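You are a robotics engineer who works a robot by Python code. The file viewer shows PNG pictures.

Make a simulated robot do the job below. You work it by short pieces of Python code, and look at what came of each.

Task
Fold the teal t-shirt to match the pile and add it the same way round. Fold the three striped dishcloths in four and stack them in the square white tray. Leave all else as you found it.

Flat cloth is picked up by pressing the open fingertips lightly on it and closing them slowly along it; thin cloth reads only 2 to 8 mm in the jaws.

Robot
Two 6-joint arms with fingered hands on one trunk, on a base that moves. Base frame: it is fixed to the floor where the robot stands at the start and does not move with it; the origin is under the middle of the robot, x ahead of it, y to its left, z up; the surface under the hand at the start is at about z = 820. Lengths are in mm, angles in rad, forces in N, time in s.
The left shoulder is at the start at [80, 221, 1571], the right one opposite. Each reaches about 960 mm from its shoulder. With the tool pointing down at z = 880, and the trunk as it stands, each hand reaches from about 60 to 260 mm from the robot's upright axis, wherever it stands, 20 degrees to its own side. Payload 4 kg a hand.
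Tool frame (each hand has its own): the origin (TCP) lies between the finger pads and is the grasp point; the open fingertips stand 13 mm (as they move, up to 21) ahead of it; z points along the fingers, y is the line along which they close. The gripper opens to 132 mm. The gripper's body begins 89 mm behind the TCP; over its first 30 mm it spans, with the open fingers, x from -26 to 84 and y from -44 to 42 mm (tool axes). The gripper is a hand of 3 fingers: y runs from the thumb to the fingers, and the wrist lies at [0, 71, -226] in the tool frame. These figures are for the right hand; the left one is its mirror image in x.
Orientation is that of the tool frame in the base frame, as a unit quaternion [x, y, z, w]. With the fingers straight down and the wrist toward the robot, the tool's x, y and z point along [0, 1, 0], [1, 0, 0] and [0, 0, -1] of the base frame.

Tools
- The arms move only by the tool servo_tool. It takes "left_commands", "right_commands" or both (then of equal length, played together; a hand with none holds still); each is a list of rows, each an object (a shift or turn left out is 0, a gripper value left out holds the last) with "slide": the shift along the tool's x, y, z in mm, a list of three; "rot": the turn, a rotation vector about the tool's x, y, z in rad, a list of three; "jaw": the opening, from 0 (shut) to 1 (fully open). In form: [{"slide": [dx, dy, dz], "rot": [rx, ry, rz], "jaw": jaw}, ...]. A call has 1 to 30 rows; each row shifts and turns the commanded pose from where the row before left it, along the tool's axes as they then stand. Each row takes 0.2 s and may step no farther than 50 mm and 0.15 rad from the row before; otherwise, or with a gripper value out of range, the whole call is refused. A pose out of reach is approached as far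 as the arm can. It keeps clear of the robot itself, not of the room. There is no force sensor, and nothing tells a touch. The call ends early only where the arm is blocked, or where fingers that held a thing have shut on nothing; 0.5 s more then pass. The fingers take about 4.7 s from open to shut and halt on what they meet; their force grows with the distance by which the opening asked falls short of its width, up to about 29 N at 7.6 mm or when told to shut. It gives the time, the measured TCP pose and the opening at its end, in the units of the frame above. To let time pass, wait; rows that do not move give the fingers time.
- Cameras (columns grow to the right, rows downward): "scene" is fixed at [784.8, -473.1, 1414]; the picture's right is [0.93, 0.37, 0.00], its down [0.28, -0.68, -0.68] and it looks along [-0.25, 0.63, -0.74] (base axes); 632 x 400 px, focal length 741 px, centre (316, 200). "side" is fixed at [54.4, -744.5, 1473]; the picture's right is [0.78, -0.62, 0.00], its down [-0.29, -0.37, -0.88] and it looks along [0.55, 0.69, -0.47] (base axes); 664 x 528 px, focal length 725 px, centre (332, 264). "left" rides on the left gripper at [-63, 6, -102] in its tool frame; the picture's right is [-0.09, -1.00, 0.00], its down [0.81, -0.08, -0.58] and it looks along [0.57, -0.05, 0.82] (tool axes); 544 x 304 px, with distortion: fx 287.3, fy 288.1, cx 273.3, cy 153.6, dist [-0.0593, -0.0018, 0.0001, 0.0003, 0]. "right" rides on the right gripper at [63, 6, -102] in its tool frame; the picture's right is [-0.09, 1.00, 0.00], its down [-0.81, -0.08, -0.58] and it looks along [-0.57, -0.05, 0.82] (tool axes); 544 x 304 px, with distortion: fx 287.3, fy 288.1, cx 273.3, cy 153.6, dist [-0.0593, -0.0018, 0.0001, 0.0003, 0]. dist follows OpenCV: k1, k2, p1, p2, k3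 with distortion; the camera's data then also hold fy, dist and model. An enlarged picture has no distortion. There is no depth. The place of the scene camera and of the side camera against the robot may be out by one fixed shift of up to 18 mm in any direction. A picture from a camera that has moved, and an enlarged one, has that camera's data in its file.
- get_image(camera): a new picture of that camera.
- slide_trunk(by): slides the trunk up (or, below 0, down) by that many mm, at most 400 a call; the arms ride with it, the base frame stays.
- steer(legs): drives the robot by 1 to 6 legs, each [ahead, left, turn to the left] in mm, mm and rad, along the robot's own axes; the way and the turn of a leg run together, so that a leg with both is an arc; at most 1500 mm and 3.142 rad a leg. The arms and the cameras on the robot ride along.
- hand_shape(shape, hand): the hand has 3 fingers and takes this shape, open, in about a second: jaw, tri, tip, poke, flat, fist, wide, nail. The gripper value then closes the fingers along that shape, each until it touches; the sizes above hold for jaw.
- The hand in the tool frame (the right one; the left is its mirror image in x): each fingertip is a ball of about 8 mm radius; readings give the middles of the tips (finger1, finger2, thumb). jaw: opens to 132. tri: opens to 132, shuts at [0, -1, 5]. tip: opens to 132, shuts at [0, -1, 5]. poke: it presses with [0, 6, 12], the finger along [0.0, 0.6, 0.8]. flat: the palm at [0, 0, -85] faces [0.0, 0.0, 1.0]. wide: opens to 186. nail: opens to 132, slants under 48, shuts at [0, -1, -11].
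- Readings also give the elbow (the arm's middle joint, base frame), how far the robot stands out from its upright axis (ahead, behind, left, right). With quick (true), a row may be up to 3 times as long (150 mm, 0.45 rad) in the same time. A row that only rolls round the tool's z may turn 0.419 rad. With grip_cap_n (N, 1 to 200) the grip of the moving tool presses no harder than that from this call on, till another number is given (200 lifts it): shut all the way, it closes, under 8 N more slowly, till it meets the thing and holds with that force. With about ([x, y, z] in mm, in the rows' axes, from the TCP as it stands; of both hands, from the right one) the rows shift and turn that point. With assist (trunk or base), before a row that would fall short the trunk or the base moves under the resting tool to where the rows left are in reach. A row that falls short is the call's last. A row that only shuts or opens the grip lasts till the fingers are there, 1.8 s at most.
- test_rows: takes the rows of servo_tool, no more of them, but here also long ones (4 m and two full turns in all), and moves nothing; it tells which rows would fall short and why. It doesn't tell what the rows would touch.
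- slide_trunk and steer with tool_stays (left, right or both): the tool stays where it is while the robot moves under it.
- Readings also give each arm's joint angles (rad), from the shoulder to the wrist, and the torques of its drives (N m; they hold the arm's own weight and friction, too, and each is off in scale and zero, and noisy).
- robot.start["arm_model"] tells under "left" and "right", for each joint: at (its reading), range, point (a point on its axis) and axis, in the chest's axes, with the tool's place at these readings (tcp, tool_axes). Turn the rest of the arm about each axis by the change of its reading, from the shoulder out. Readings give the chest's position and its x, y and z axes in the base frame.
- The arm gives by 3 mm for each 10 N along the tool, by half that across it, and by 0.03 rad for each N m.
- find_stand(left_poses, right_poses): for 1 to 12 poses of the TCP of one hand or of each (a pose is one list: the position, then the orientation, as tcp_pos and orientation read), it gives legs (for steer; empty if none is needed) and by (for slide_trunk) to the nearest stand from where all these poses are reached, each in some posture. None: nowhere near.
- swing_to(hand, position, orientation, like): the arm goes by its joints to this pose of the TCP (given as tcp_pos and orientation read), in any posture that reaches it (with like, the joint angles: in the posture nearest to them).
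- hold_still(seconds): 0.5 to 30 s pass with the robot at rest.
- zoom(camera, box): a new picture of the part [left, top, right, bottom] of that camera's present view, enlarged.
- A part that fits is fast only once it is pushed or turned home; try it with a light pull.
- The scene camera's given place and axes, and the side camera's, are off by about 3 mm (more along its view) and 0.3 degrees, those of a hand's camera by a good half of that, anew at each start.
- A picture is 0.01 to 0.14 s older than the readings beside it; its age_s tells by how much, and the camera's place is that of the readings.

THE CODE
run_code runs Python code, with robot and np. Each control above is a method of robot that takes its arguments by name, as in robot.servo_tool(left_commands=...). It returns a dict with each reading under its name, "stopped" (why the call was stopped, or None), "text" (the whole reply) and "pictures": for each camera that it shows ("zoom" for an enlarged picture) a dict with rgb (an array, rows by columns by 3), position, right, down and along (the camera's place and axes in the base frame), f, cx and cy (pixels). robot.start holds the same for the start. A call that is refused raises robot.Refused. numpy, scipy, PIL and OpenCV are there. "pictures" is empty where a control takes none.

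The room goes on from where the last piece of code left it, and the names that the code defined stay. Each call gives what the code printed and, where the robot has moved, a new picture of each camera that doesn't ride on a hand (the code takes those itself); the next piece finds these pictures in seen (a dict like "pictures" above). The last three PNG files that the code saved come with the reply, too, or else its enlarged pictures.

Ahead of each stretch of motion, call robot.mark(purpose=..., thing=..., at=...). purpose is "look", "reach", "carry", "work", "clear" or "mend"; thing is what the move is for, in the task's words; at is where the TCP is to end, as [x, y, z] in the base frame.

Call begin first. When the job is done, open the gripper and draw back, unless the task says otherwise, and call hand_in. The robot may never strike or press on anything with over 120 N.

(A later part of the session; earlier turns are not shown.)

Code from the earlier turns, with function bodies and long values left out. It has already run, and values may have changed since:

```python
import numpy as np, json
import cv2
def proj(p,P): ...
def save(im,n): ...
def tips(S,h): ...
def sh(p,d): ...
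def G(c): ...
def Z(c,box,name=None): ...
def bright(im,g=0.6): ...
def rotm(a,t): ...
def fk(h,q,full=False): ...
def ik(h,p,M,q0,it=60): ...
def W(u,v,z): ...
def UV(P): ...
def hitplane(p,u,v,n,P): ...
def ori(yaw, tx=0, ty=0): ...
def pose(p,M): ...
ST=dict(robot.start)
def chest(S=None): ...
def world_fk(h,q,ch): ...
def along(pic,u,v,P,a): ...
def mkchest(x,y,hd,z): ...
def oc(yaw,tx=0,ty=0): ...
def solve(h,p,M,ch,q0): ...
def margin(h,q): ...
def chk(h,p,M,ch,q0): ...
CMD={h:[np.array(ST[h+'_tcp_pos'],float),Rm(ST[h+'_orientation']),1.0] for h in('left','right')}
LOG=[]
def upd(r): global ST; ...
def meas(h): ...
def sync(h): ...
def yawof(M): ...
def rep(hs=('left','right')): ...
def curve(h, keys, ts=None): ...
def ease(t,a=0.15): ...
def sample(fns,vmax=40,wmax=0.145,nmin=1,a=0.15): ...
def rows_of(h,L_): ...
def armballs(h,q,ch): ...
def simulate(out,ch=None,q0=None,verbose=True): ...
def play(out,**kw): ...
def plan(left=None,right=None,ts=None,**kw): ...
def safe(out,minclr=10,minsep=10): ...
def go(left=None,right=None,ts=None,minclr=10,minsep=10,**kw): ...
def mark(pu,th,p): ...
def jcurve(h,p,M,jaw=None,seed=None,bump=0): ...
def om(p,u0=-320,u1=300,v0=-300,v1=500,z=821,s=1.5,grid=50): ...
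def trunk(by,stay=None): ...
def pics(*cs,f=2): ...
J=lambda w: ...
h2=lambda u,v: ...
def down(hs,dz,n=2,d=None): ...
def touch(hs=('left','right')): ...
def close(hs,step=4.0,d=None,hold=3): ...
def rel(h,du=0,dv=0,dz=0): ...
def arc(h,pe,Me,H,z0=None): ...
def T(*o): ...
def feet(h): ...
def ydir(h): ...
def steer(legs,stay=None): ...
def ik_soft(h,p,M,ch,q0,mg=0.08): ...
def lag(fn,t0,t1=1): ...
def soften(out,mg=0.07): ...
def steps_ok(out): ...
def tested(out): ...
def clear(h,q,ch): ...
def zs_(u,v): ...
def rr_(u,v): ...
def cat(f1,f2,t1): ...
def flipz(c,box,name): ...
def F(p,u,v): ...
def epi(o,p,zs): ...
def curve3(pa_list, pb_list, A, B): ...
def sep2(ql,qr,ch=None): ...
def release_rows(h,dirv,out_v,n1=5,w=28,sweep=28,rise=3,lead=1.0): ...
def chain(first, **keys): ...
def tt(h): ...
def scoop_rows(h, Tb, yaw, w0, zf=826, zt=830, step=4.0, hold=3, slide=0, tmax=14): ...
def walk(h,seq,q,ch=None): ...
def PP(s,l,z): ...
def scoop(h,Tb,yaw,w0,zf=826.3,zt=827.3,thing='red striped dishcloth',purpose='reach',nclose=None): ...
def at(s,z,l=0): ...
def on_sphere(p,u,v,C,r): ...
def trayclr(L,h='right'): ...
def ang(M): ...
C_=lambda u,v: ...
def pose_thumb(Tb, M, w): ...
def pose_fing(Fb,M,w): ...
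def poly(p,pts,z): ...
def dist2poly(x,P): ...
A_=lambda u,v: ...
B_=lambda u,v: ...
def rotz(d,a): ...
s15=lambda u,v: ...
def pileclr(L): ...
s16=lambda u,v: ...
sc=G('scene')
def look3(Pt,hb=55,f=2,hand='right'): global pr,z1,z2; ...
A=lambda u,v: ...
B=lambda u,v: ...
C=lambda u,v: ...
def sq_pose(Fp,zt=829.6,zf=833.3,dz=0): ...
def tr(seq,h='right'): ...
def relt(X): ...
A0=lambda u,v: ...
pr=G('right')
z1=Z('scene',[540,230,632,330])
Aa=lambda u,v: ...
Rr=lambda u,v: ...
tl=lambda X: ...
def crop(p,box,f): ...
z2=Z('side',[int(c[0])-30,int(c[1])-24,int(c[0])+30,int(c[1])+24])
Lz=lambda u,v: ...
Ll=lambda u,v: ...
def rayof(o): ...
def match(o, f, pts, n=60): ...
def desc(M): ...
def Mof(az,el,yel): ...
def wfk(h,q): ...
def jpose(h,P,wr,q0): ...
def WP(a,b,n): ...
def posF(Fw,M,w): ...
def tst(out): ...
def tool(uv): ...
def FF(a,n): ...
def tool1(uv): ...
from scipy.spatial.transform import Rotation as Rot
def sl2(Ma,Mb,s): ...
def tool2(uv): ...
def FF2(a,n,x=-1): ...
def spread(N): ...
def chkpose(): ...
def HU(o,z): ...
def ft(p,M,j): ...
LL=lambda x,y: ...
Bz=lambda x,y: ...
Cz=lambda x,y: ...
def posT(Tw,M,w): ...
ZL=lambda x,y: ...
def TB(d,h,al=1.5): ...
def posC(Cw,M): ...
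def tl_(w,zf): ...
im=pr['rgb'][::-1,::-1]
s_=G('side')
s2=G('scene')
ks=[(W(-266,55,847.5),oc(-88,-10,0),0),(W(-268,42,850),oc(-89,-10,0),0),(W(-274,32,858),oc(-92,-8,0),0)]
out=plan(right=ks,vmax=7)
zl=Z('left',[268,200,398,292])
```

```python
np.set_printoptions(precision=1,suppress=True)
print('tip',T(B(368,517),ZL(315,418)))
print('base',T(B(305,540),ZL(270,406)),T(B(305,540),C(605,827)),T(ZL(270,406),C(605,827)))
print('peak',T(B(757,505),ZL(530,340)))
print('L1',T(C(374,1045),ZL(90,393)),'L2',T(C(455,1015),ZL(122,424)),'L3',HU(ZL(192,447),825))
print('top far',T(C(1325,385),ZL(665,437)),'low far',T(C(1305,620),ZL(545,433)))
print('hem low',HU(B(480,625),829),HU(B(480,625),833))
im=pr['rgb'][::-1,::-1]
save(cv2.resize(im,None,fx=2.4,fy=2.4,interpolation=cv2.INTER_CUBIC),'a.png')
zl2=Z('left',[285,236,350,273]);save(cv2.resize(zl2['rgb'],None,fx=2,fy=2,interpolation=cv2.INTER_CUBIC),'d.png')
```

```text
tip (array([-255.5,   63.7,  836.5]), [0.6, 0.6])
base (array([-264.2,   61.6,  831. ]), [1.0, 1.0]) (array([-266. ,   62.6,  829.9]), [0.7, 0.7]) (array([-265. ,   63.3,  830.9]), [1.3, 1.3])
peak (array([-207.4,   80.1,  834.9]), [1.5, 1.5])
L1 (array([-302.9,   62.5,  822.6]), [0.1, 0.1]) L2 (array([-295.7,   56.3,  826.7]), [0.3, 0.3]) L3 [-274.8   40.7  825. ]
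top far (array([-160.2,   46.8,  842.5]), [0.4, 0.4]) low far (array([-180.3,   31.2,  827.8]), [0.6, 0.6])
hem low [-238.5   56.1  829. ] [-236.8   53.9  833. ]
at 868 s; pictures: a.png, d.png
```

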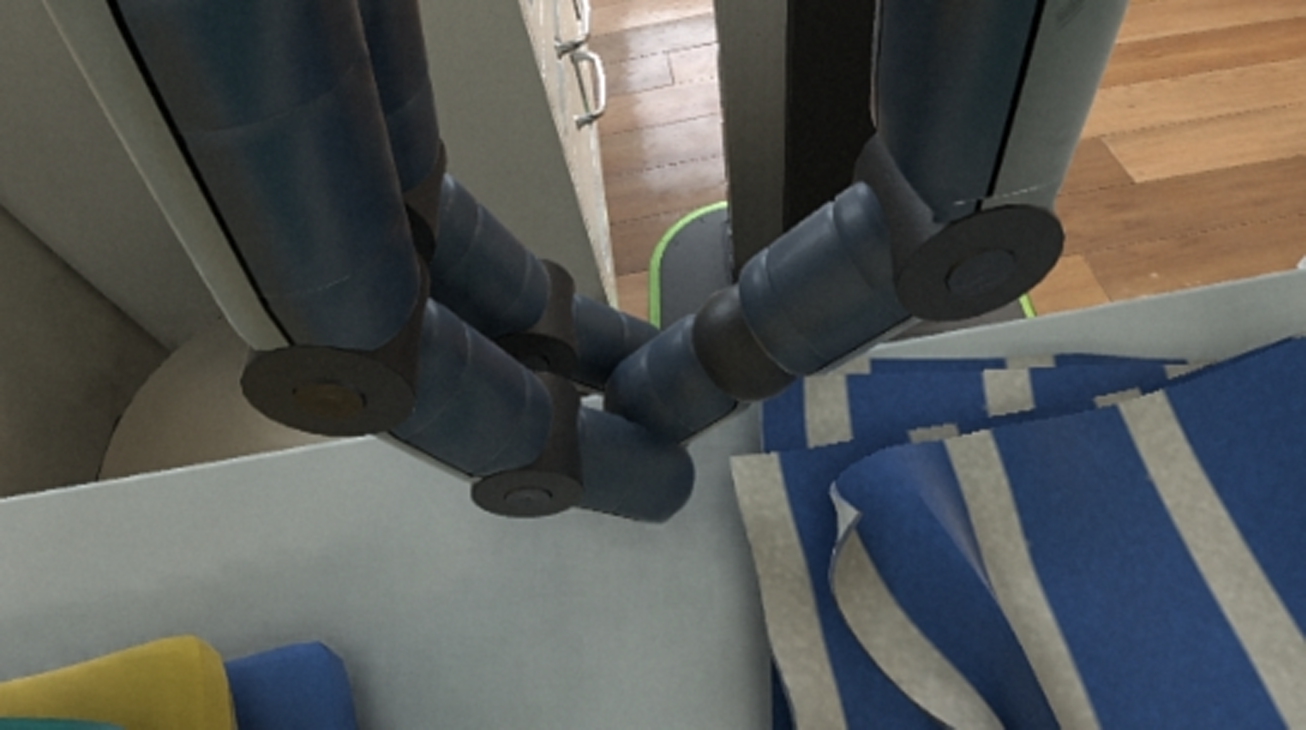

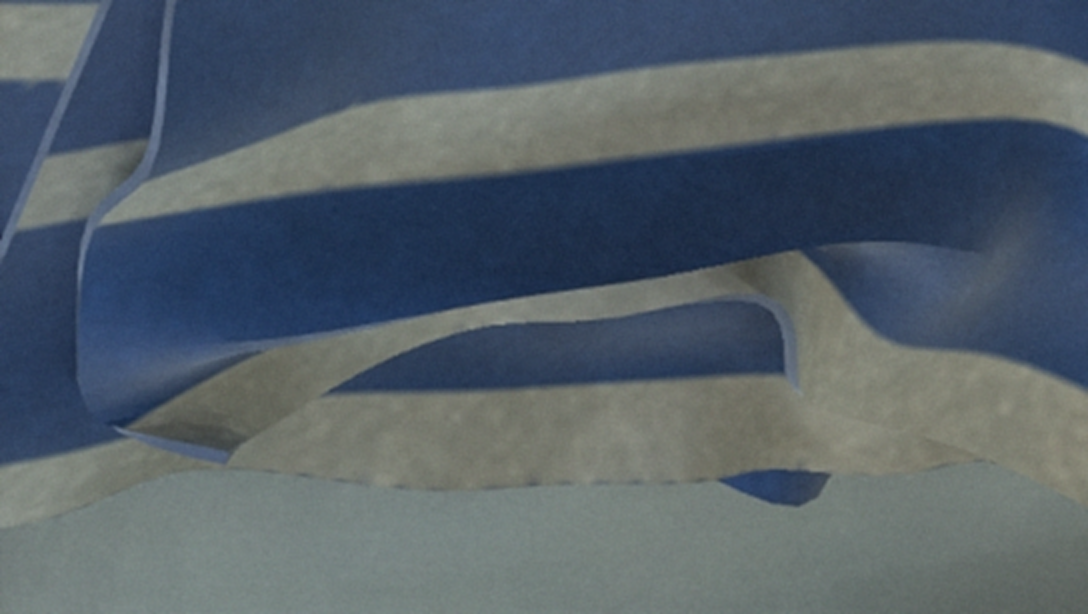

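```python
def dens(P,n=12):
    P=np.array(P,float);return np.vstack([np.linspace(P[i],P[i+1],n,endpoint=False) for i in range(len(P)-1)]+[P[-1:]])
def curve3(Pa,fa,Pb,fb):
    Pb=dens(Pb)
    for a in Pa:
        best=min((T(fa(*a),fb(*b)) for b in Pb),key=lambda r:r[1][0]);print(a,best)
sideL3=[(645,970),(740,905),(840,845),(890,795),(930,738),(1000,685),(1070,600),(1110,580),(1170,575),(1230,520),(1290,470),(1325,420)]
curve3([(172,653),(300,685),(420,715),(520,712),(620,735),(700,726),(750,760),(790,795)],B,sideL3,C)
for q in [(456,1015),(830,860),(1000,778),(1120,715),(1305,625)]: print('low hem',HU(C(*q),823))
for q in [(430,722),(500,757),(590,798)]: print('low hem scene',HU(B(*q),823))
zs=Z('scene',[150,310,250,375]);save(cv2.resize(zs['rgb'],None,fx=2,fy=2,interpolation=cv2.INTER_CUBIC),'e.png')
```

```text
(172, 653) (array([-270.7,   37.2,  837.8]), [0.0, 0.0])
(300, 685) (array([-254.7,   38.9,  834.3]), [0.0, 0.0])
(420, 715) (array([-223.9,   21.6,  866.5]), [0.0, 0.0])
(520, 712) (array([-217.1,   31. ,  855.6]), [0.0, 0.0])
(620, 735) (array([-207.2,   35.4,  847.7]), [0.1, 0.1])
(700, 726) (array([-201.7,   44.3,  838.3]), [0.0, 0.0])
(750, 760) (array([-194.7,   42.9,  835.7]), [0.1, 0.1])
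(790, 795) (array([-183.1,   32.3,  850. ]), [0.6, 0.6])
low hem [-293.5   59.   823. ]
low hem [-246.2   46.3  823. ]
low hem [-222.5   41.7  823. ]
low hem [-204.8   39.   823. ]
low hem [-177.6   33.9  823. ]
low hem scene [-241.3   44.2  823. ]
low hem scene [-230.4   41.7  823. ]
low hem scene [-216.9   39.1  823. ]
at 868 s; pictures: e.png
```

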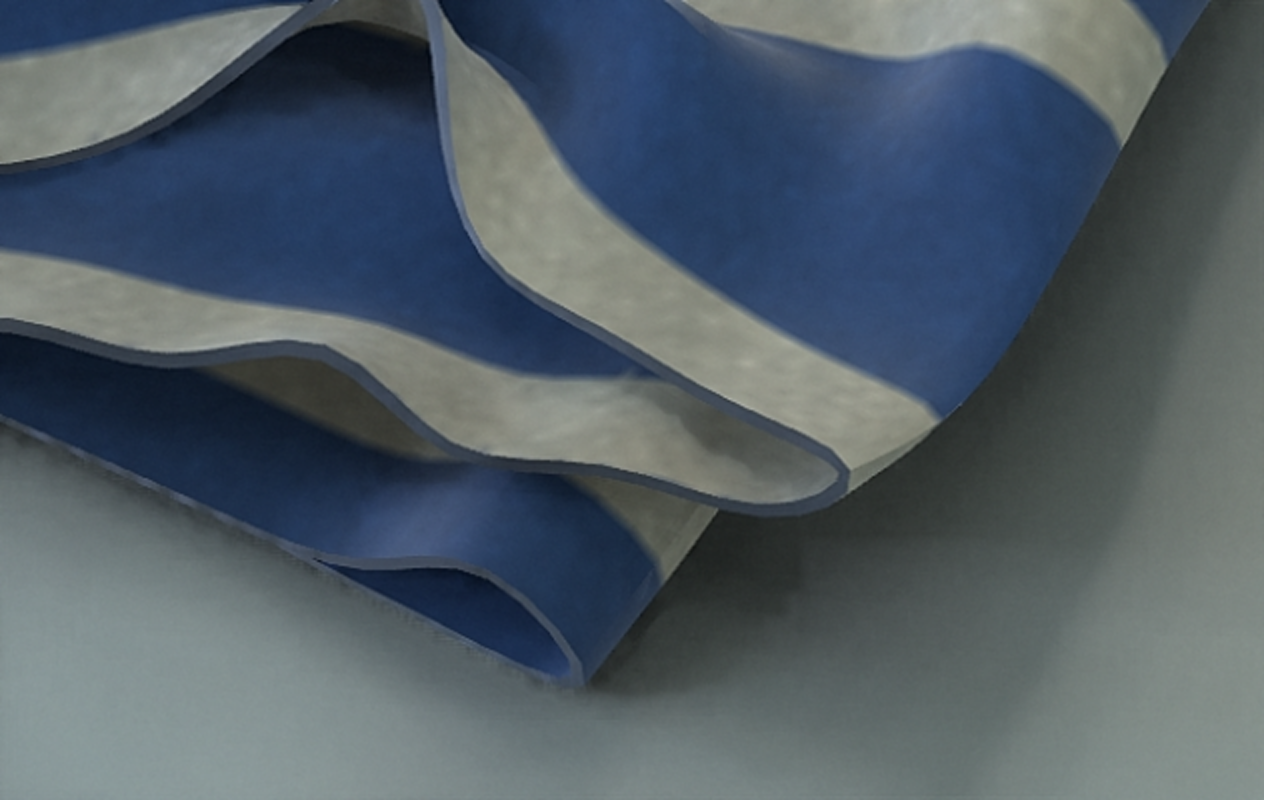

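```python
def tips3(p,M,j):
    w=j*132
    return [UV(p+M@np.array(c,float)) for c in((12,w/2+8,5),(-12,w/2+8,5),(0,-w/2-8,4))]
Ml=oc(-199,-1.5,4.5)
Tp=W(-188,37.5,831)
for w in(64,88): print(tips3(posT(Tp,Ml,w),Ml,J(w)))
print(desc(Ml))
```

```text
[array([-267.5,   52.2,  833. ]), array([-259.8,   74.8,  831.2]), array([-188. ,   37.5,  831. ])]
[array([-290.2,   60. ,  833.7]), array([-282.5,   82.6,  831.8]), array([-188. ,   37.5,  831. ])]
x az-109 el4 y az161 el2 z az-127 el-85
at 868 s; pictures: none, as the robot has not moved
```

```python
Ml=oc(-199,-2.9,-4.5)
for w in(64,88): print(tips3(posT(Tp,Ml,w),Ml,J(w)))
hov=posT(W(-188,36,853),Ml,64)
kl=[(W(-375,315,950),oc(-175,14,0),J(64)),(W(-300,190,925),oc(-186,6,-2),J(64)),(W(-238,75,885),oc(-197,-1,-4),J(64)),(hov,Ml,J(64))]
kr=[(W(-315,15,885),oc(-112,8,0),J(64)),(W(-385,-5,895),oc(-148,35,0),J(64)),(W(-415,0,872),oc(-168,54,0),J(64)),(None,None,J(64))]
out=plan(left=kl,right=kr,ts=[.25,.52,.8,1],vmax=35)
print(len(out['left']),tst(out)[:400]);print(simulate(out)[:2],pileclr(out['right']),pileclr(out['left']))
```

```text
[array([-267.5,   52.3,  833.1]), array([-259.6,   74.9,  835. ]), array([-188. ,   37.5,  831. ])]
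[array([-290.2,   60.1,  834.3]), array([-282.3,   82.7,  836.2]), array([-188. ,   37.5,  831. ])]
24 right hand would fall short: row 11, 12, 13, 14, 15, 16, 17, 18 (row 11: the arm would meet the robot's body; short by 9.0 mm and 0.087 rad; the last pose is in reach with the trunk moved by 50.0 mm; with assist the robot looks for a place from which the rows are in reach)
left fingertips at the last pose, as now bent (base frame): [[467.0, -164.0, 857.0], [462.0, -188.0, 855.0], [513.0, -186.0, 8
rows 24 [ikerr,jmargin,clear,dq] {'left': [0, 0.36, (117, 'thumb/left'), 0.11], 'right': [0, 0.44, (65, 'cam/top'), 0.11]} sep 124 {'left': [-0.77, 0.41, 0.0, 1.0, -0.49, -0.93, -2.41], 'right': [1.01, -0.61, 0.0, 1.55, 1.76, -1.43, 0.91]}
({'left': [0, 0.36, (117, 'thumb/left'), 0.11], 'right': [0, 0.44, (65, 'cam/top'), 0.11]}, np.float64(124.42240308451255)) -14 60
at 868 s; pictures: scene, side
```

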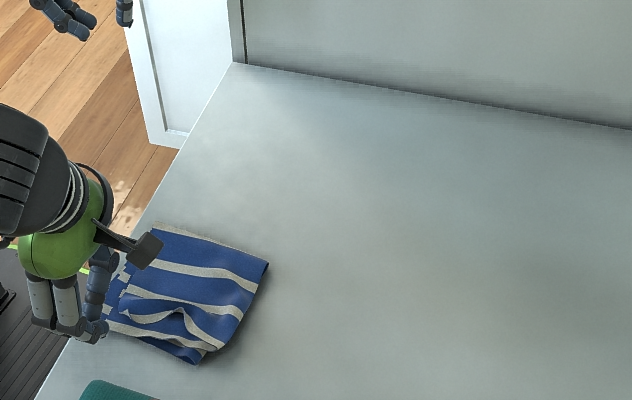

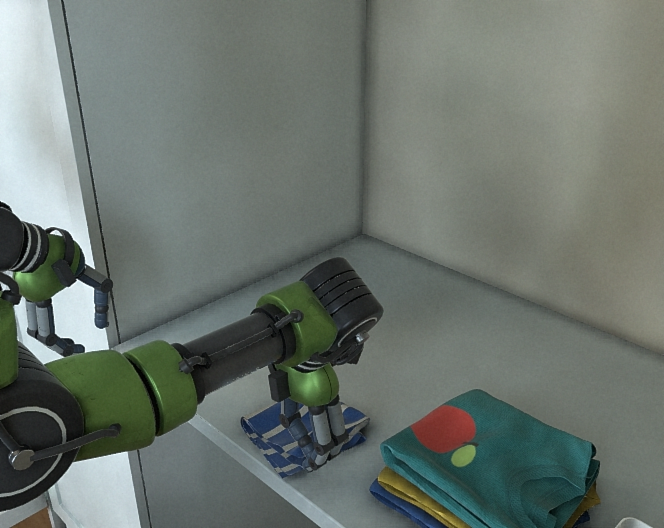

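```python
def pileclr(L):
    worst=999
    for p,M,j in L:
        w=j*132
        for c,r in[((s*13,w/2+8,5),9) for s in(-1,1)]+[((s*13,w/2+25,-10),12.5) for s in(-1,1)]+[((s*13,w*.4+41,-42),12) for s in(-1,1)]+[((s*13,w*.2+38,-80),14) for s in(-1,1)]+[((0,-w/2-9,4),10),((0,-w/2-28,-14),12),((0,-w*.4-46,-38),14),((0,10,-140),48),((0,45,-190),40),((0,71,-226),45)]:
            u,v,z=UV(p+M@np.array(c,float));d=np.linalg.norm([max(0,u+25,-250-u),max(0,v+22),max(0,z-893)])-r;worst=min(worst,d)
    return round(worst)
for endp,Me in[(W(-385,0,850),oc(-165,45,0)),(W(-375,-5,845),oc(-160,45,0)),(W(-375,0,830),oc(-165,50,0))]:
    kr=[(W(-310,28,880),oc(-112,4,0),J(20)),(W(-355,10,882),oc(-145,26,0),J(64)),(endp,Me,J(64)),(None,None,J(64))]
    out=plan(left=kl,right=kr,ts=[.25,.52,.8,1],vmax=35)
    print(len(out['left']),tst(out)[:300]);simulate(out);print(pileclr(out['right']),pileclr(out['left']))
```

```text
23 right hand would fall short: row 11, 12, 13, 14, 15, 16, 17 (row 11: the arm would meet the robot's body; short by 3.0 mm and 0.052 rad; no clear posture reaches the last pose from here; it does with the base 100.0 mm ahead and 0.0 to the left; it does with the tool turned by [-0.175, -0.07, -0.192]
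rows 23 [ikerr,jmargin,clear,dq] {'left': [0, 0.36, (117, 'thumb/left'), 0.11], 'right': [0, 0.45, (66, 'cam/top'), 0.12]} sep 106 {'left': [-0.77, 0.41, 0.0, 1.0, -0.49, -0.93, -2.41], 'right': [0.61, -0.56, 0.0, 1.58, 1.82, -1.04, 0.97]}
10 30
23 right hand would fall short: row 11, 12, 13, 14, 15, 16, 17 (row 11: the arm would meet the robot's body; short by 3.0 mm and 0.052 rad; the last pose is in reach with the trunk moved by 50.0 mm; with assist the robot looks for a place from which the rows are in reach)
left fingertips at the last po
rows 23 [ikerr,jmargin,clear,dq] {'left': [0, 0.36, (117, 'thumb/left'), 0.11], 'right': [0, 0.45, (66, 'cam/top'), 0.11]} sep 102 {'left': [-0.77, 0.41, 0.0, 1.0, -0.49, -0.93, -2.41], 'right': [0.66, -0.5, 0.0, 1.53, 1.72, -1.15, 1.02]}
10 30
23 right hand would fall short: row 11, 12, 13, 14, 15, 16, 17 (row 11: the arm would meet the robot's body; short by 3.0 mm and 0.052 rad; the last pose is in reach with the trunk moved by 50.0 mm; with assist the robot looks for a place from which the rows are in reach)
left fingertips at the last po
rows 23 [ikerr,jmargin,clear,dq] {'left': [0, 0.36, (117, 'thumb/left'), 0.11], 'right': [0, 0.45, (66, 'cam/top'), 0.15]} sep 107 {'left': [-0.77, 0.41, 0.0, 1.0, -0.49, -0.93, -2.41], 'right': [0.62, -0.49, 0.0, 1.4, 1.94, -1.13, 0.83]}
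10 30
at 868 s; pictures: scene, side
```

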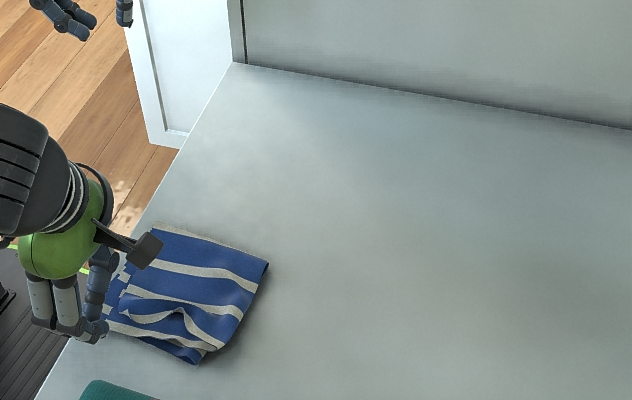

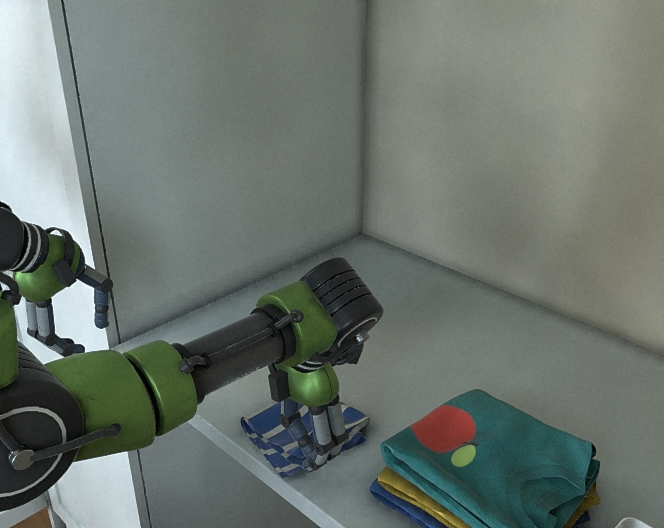

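```python
for i,s in enumerate(LOG):
    M=Rot.from_quat(s['right_orientation']).as_matrix();p=UV(np.array(s['right_tcp_pos']))
    if p[2]<845 and M[2,2]>-0.75 and p[0]<-300: print(i,s['clock'],p,desc(M),s['right_width'],s['right_joint angles'],s['chest position'],s['right_elbow'])
```

```text
221 638.4 [-351.7   49.9  815.7] x az-77 el-0 y az-167 el-54 z az13 el-36 63.5 [0.202, -0.429, 0.0, 1.248, 2.447, -0.962, 0.489] [-25.8, -29.2, 1509.8] [-65.0, -225.9, 1153.0]
222 641.3 [-305.9   64.7  843.2] x az-78 el-0 y az-168 el-54 z az12 el-36 30.3 [-0.03, -0.407, 0.0, 1.353, 2.686, -0.745, 0.368] [-25.8, -29.5, 1509.8] [-59.0, -254.0, 1150.0]
223 644.0 [-308.7   67.   842.4] x az-78 el-0 y az-168 el-54 z az12 el-36 0.0 [-0.04, -0.41, 0.0, 1.351, 2.705, -0.749, 0.351] [-25.6, -29.4, 1509.8] [-61.0, -255.0, 1151.0]
at 868 s; pictures: none, as the robot has not moved
```

```python
def elb(out,h='right'):
    ch=chest();q=np.array(ST[h+'_joint angles'],float);res=[]
    for p,M,j in out[h]:
        q,e=solve(h,p,M,ch,q);res.append(q.round(2))
    return res
cands={'a':[(W(-305,25,885),oc(-120,2,0),J(20)),(W(-335,-10,905),oc(-155,15,0),J(64)),(W(-360,-40,905),oc(-165,35,0),J(64))],
'b':[(W(-305,25,885),oc(-120,2,0),J(20)),(W(-335,-30,925),oc(-145,15,0),J(64)),(W(-355,-120,935),oc(-155,25,0),J(64))],
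'c':[(W(-305,25,885),oc(-120,2,0),J(20)),(W(-335,20,885),oc(-160,22,0),J(64)),(W(-365,15,835),oc(-168,54,0),J(64))],
'd':[(W(-305,25,875),oc(-125,2,0),J(20)),(W(-335,10,865),oc(-168,22,0),J(64)),(W(-365,10,815),oc(-172,54,0),J(64))]}
for k,kr in cands.items():
    out=plan(right=kr,vmax=35)
    print(k,len(out['right']),tst(out)[:260].split('\n')[0],pileclr(out['right']))
    print([ (i+1,float(q[0]),float(q[1])) for i,q in enumerate(elb(out))][::2])
```

```text
a 13 right hand would fall short: row 10, 11, 12, 13 (row 10: the arm would meet the robot's body; short by 5.0 mm and 0.052 rad; no clear posture reaches the last pose from here; it does with the base 100.0 mm ahead and 0.0 to the left; it does with the tool turne 12
[(1, -0.06, 0.01), (3, -0.0, -0.07), (5, 0.06, -0.17), (7, 0.14, -0.29), (9, 0.22, -0.4), (11, 0.43, -0.51), (13, 0.58, -0.55)]
b 12 every row is in reach 12
[(1, -0.06, 0.01), (3, -0.01, -0.07), (5, 0.07, -0.17), (7, 0.22, -0.29), (9, 0.44, -0.36), (11, 0.72, -0.33)]
c 16 right hand would fall short: row 13, 14, 15, 16 (row 13: the arm would meet the robot's body; short by 10.0 mm and 0.087 rad; the last pose is in reach with the trunk moved by 50.0 mm; with assist the robot looks for a place from which the rows are in reach) 12
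[(1, -0.06, 0.01), (3, -0.01, -0.06), (5, 0.06, -0.15), (7, 0.11, -0.28), (9, 0.13, -0.39), (11, 0.14, -0.5), (13, 0.27, -0.55), (15, 0.39, -0.51)]
d 17 right hand would fall short: row 15, 16, 17 (row 15: the arm would meet the robot's body; short by 8.0 mm and 0.07 rad; the last pose is in reach with the trunk moved by 50.0 mm; with assist the robot looks for a place from which the rows are in reach) 11
[(1, -0.06, 0.02), (3, -0.02, -0.05), (5, 0.03, -0.14), (7, 0.08, -0.25), (9, 0.11, -0.36), (11, 0.09, -0.46), (13, 0.13, -0.54), (15, 0.25, -0.51), (17, 0.31, -0.46)]
at 868 s; pictures: scene, side
```

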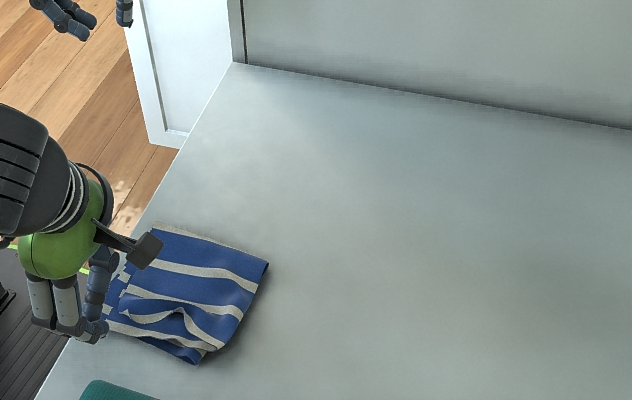

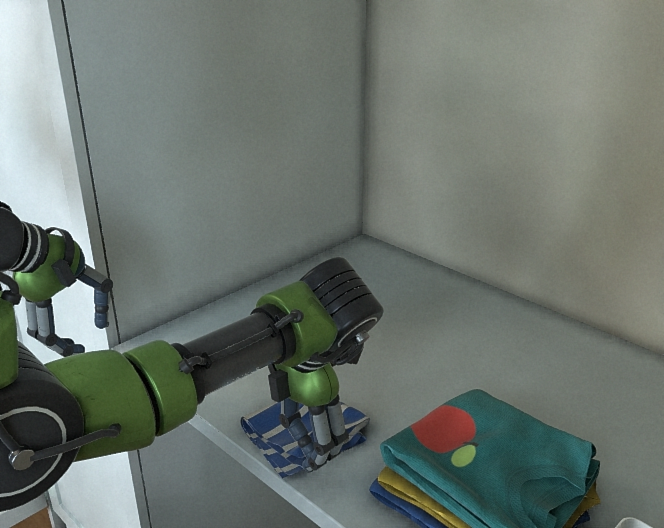

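```python
kr=[(W(-303,25,885),oc(-115,2,0),J(20)),(W(-328,-25,920),oc(-138,13,0),J(64)),(W(-345,-100,928),oc(-150,22,0),J(64)),(None,None,J(64))]
out=plan(left=kl,right=kr,ts=[.25,.52,.8,1],vmax=35)
t=tst(out);print(len(out['left']),t[:200]);ok=safe(out);print(ok,pileclr(out['right']),pileclr(out['left']))
if ok and t.startswith('every row'):
    mark('mend','blue striped dishcloth',hov)
    play(out);chkpose()
    look3(W(-230,70,835),60)
    pl=G('left');save(cv2.resize(pl['rgb'],None,fx=2.4,fy=2.4,interpolation=cv2.INTER_CUBIC),'d.png')
    c0=proj(pr,W(-240,70,835));print(c0)
    x,y=int(np.clip(c0[0],80,464)),int(np.clip(c0[1],45,259))
    zr=Z('right',[x-80,y-45,x+80,y+45]);save(cv2.resize(zr['rgb'],None,fx=2.4,fy=2.4,interpolation=cv2.INTER_CUBIC),'e.png')
    save(cv2.resize(z1['rgb'],None,fx=2,fy=2,interpolation=cv2.INTER_CUBIC),'b.png')
```

```text
23 every row is in reach
left fingertips at the last pose, as now bent (base frame): [[467.0, -165.0, 857.0], [462.0, -188.0, 855.0], [512.0, -187.0, 855.0]]
right fingertips at the last pose, as now ben
rows 23 [ikerr,jmargin,clear,dq] {'left': [0, 0.36, (117, 'thumb/left'), 0.11], 'right': [0, 0.45, (68, 'cam/top'), 0.08]} sep 109 {'left': [-0.77, 0.41, 0.0, 1.0, -0.49, -0.93, -2.41], 'right': [0.67, -0.3, 0.0, 1.9, 1.06, -1.35, 1.72]}
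True 10 30
left [-226.9   46.4  859.9] err 2.7 0.004 w 63.2 [-0.78, 0.387, 0.0, 1.035, -0.485, -0.941, -2.403]
right [-346.1 -100.3  927.5] err 1.2 0.005 w 63.3 [0.674, -0.316, 0.0, 1.909, 1.065, -1.367, 1.707]
stopped None
[161.1 145.2]
at 873 s; pictures: scene, side, d.png, e.png, b.png
```

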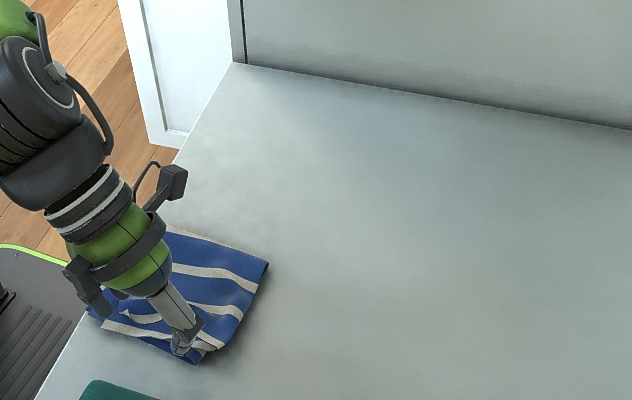

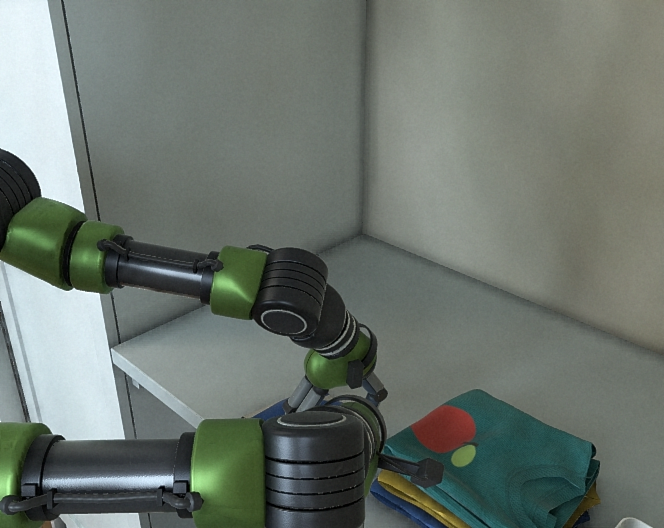

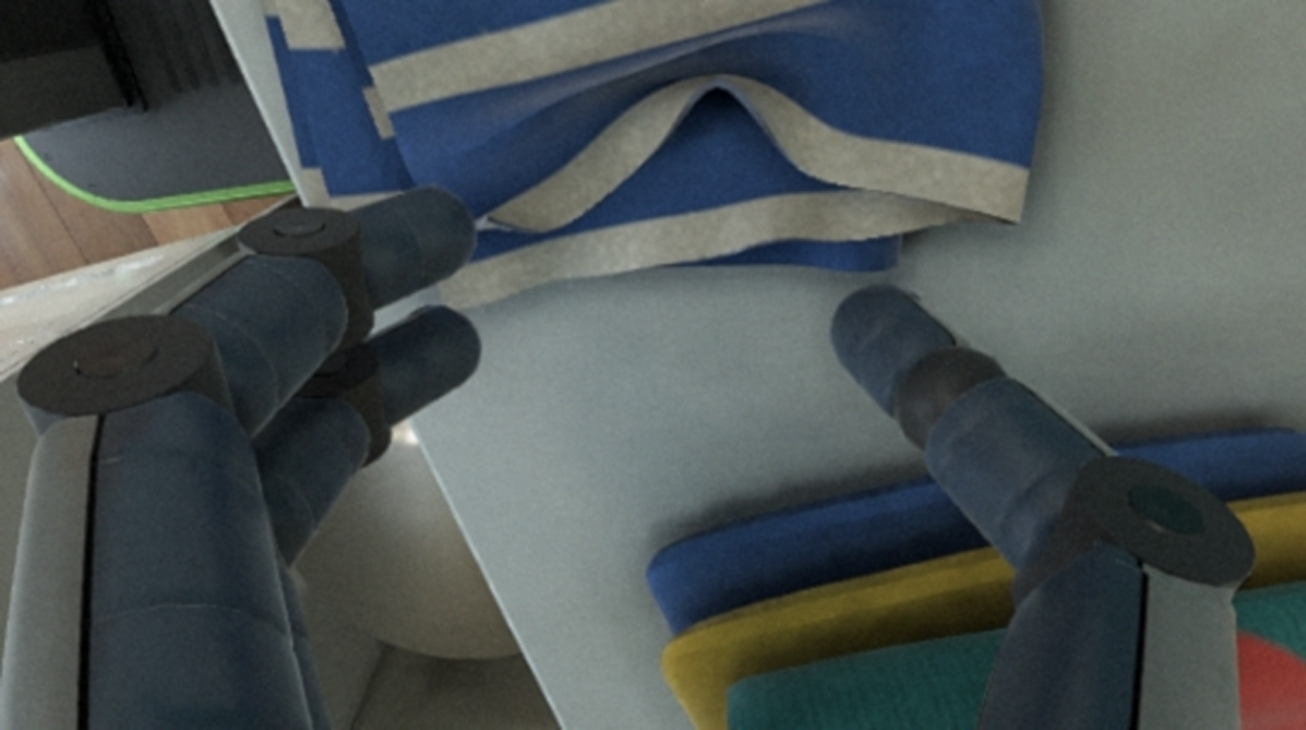

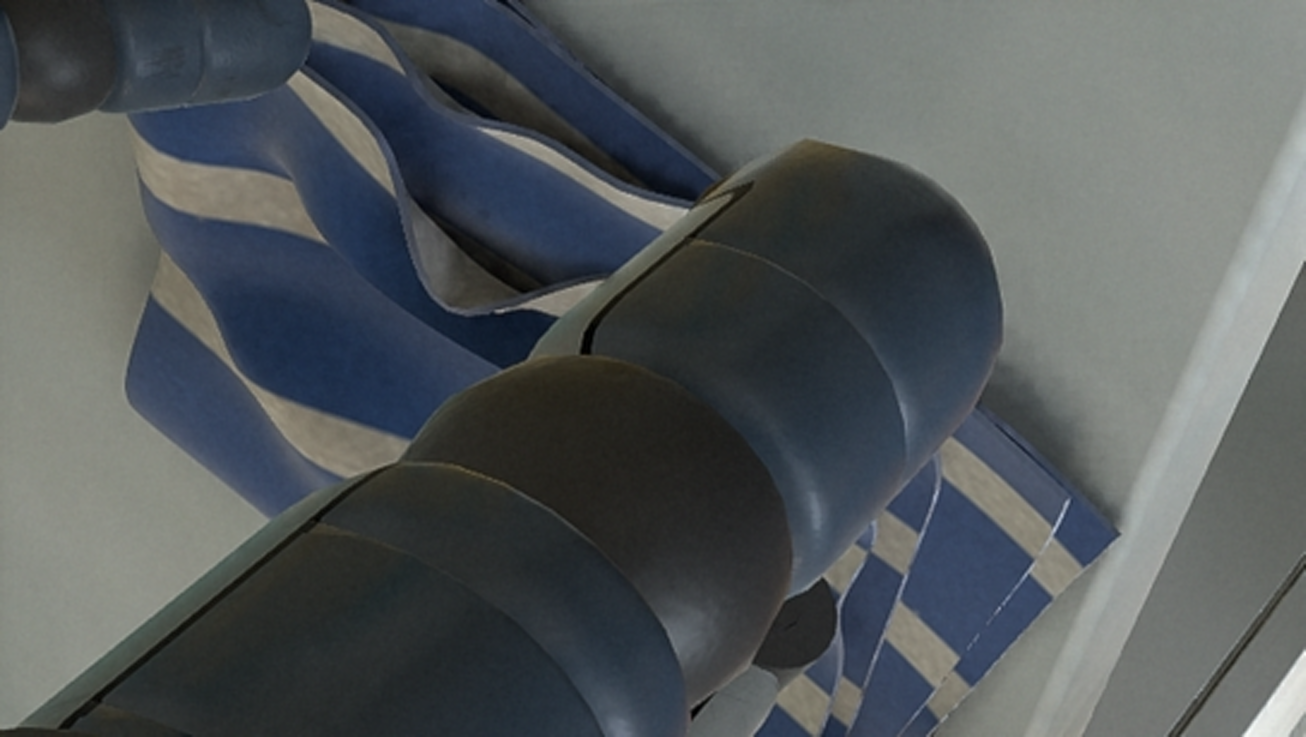

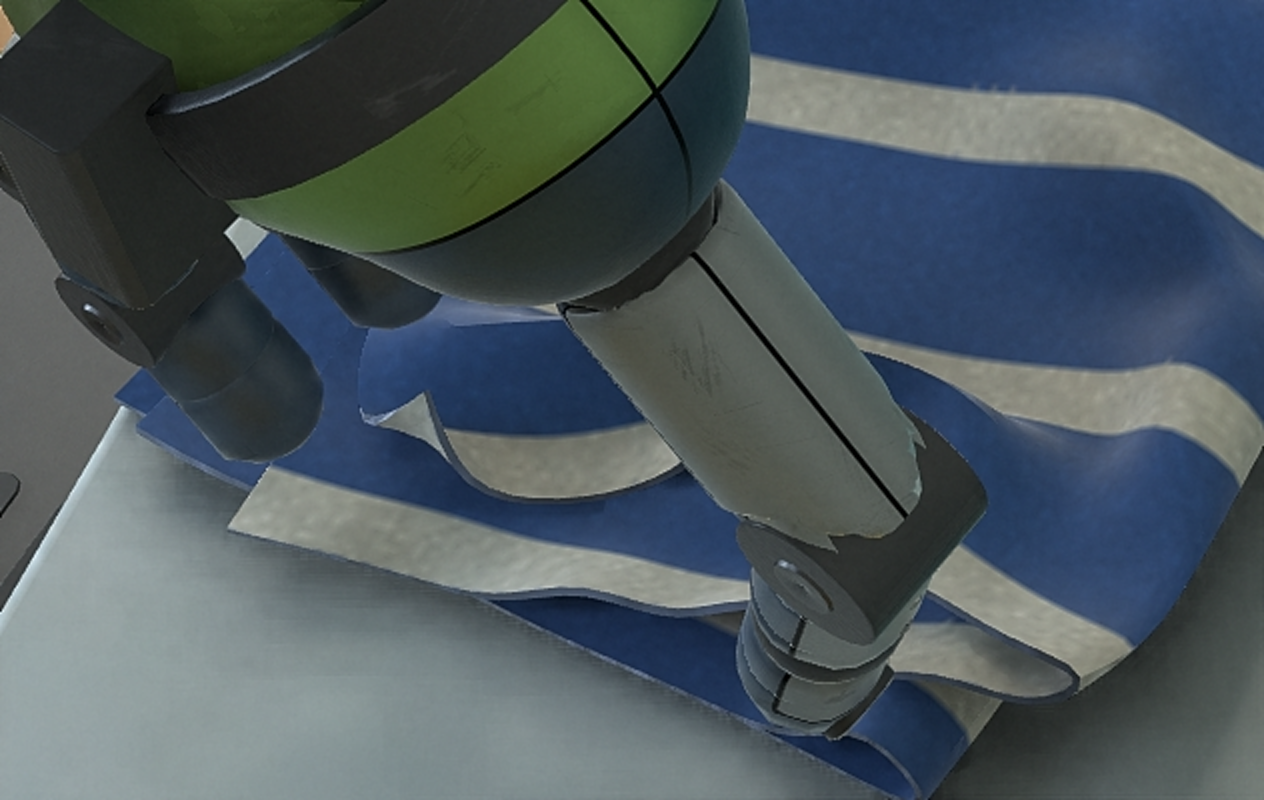

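```python
PL=lambda x,y:(pl,(x+.5)/2.4-.5,(y+.5)/2.4-.5)
print(UV(CMD['left'][0]),UV(meas('left')[0]),ST['left_fingertips'])
for q in[(690,266),(800,268),(880,272)]: print('low hem',HU(PL(*q),823),HU(PL(*q),830))
for q in[(500,300),(600,272),(700,260),(790,238),(900,232),(1018,220)]: print('L3 hem',HU(PL(*q),826),HU(PL(*q),835),HU(PL(*q),842))
print('top far',T(PL(1018,220),B(1078,688)))
print('L4 tip',T(PL(505,225),B(428,393)),'base',T(PL(478,222),B(365,418)))
print('L3 corner',HU(B(229,530),826),HU(B(229,530),829))
print('L2 corner',HU(B(137,432),825),'L1',HU(B(115,398),822))
p,M=meas('left');print([UV(p+M@np.array(c)) for c in ST['left_fingertips']],desc(M))
zl=Z('left',[150,50,450,220]);save(cv2.resize(zl['rgb'],None,fx=2,fy=2,interpolation=cv2.INTER_CUBIC),'d.png')
```

```text
[-225.7   48.6  859. ] [-226.9   46.4  859.9] [[-12.3, 39.4, 5.2], [12.1, 39.7, 5.8], [0.0, -41.2, 3.9]]
low hem [-221.8   42.8  823. ] [-221.2   45.6  830. ]
low hem [-198.3   37.2  823. ] [-198.8   40.2  830. ]
low hem [-181.2   32.5  823. ] [-182.6   35.8  830. ]
L3 hem [-265.1   45.3  826. ] [-261.6   48.8  835. ] [-258.8   51.5  842. ]
L3 hem [-241.1   46.9  826. ] [-239.1   50.2  835. ] [-237.5   52.9  842. ]
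L3 hem [-219.2   44.9  826. ] [-218.6   48.4  835. ] [-218.1   51.1  842. ]
L3 hem [-199.6   45.6  826. ] [-200.3   49.1  835. ] [-200.8   51.8  842. ]
L3 hem [-176.9   42.1  826. ] [-179.1   45.7  835. ] [-180.7   48.6  842. ]
L3 hem [-152.7   39.6  826. ] [-156.3   43.4  835. ] [-159.2   46.4  842. ]
top far (array([-158.1,   44. ,  837.6]), [0.9, 0.9])
L4 tip (array([-255.5,   64.1,  835.6]), [0.7, 0.7]) base (array([-265.1,   63.4,  826.5]), [1.7, 1.7])
L3 corner [-276.7   43.4  826. ] [-275.2   41.8  829. ]
L2 corner [-295.7   54.7  825. ] L1 [-302.6   60.5  822. ]
[array([-260.3,   71.2,  857.6]), array([-268.5,   48.3,  855.2]), array([-188.1,   33.5,  854. ])] x az-109 el-4 y az161 el3 z az104 el-85
at 873 s; pictures: d.png
```

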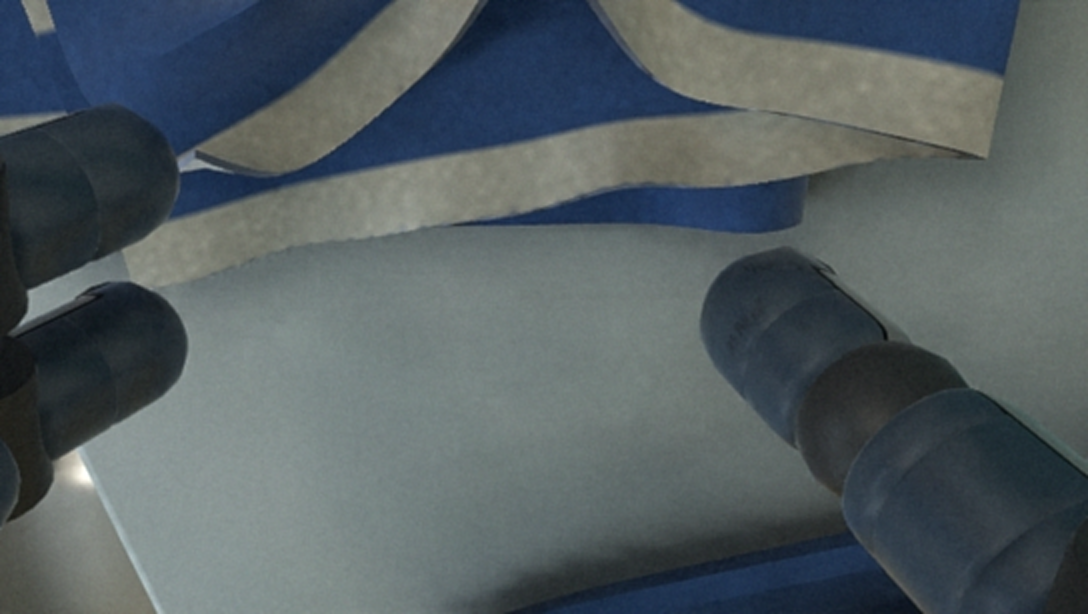

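```python
sync('left');p0,Ml=CMD['left'][0].copy(),CMD['left'][1].copy()
d=lambda du,dv,dz:W(du,dv,dz)-W(0,0,0)
kl=[(p0+d(0,4,-13),Ml,J(64)),(p0+d(0,6,-22.7),Ml,J(64))]
out=plan(left=kl,vmax=6);t=tst(out);print(len(out['left']),t[:60])
def lookL():
    global pl,zl,z1,zr
    pl=G('left');save(cv2.resize(pl['rgb'],None,fx=2.4,fy=2.4,interpolation=cv2.INTER_CUBIC),'d.png')
    c=proj(sc,W(-235,65,832));x,y=int(c[0]),int(min(c[1],345))
    z1=Z('scene',[x-87,y-55,x+87,y+55]);save(cv2.resize(z1['rgb'],None,fx=2,fy=2,interpolation=cv2.INTER_CUBIC),'b.png')
    zr=Z('right',[80,95,260,197]);save(cv2.resize(zr['rgb'][::-1,::-1],None,fx=2.4,fy=2.4,interpolation=cv2.INTER_CUBIC),'e.png')
    p,M=meas('left');print([UV(p+M@np.array(c)) for c in ST['left_fingertips']],desc(M),ST['left_joint torques'])
print(ST['left_joint torques'])
if t.startswith('every row'):
    mark('mend','blue striped dishcloth',kl[-1][0]);play(out);chkpose();lookL()
```

```text
5 every row is in reach
left fingertips at the last pose, as n
[-0.53, 15.63, -0.49, 7.81, -0.36, 0.25, 0.0]
left [-226.5   52.4  838.2] err 1.1 0.0 w 63.1 [-0.771, 0.396, 0.0, 0.956, -0.508, -0.874, -2.368]
right [-346.2 -100.3  927.5] err 1.3 0.005 w 63.3 [0.674, -0.316, 0.0, 1.909, 1.065, -1.367, 1.707]
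stopped None
[array([-259.9,   77.2,  835.9]), array([-268.1,   54.3,  833.5]), array([-187.6,   39.4,  832.3])] x az-109 el-4 y az161 el3 z az104 el-85 [-1.15, 15.46, -0.99, 6.85, -0.44, 0.41, 0.11]
at 875 s; pictures: scene, side, d.png, b.png, e.png
```

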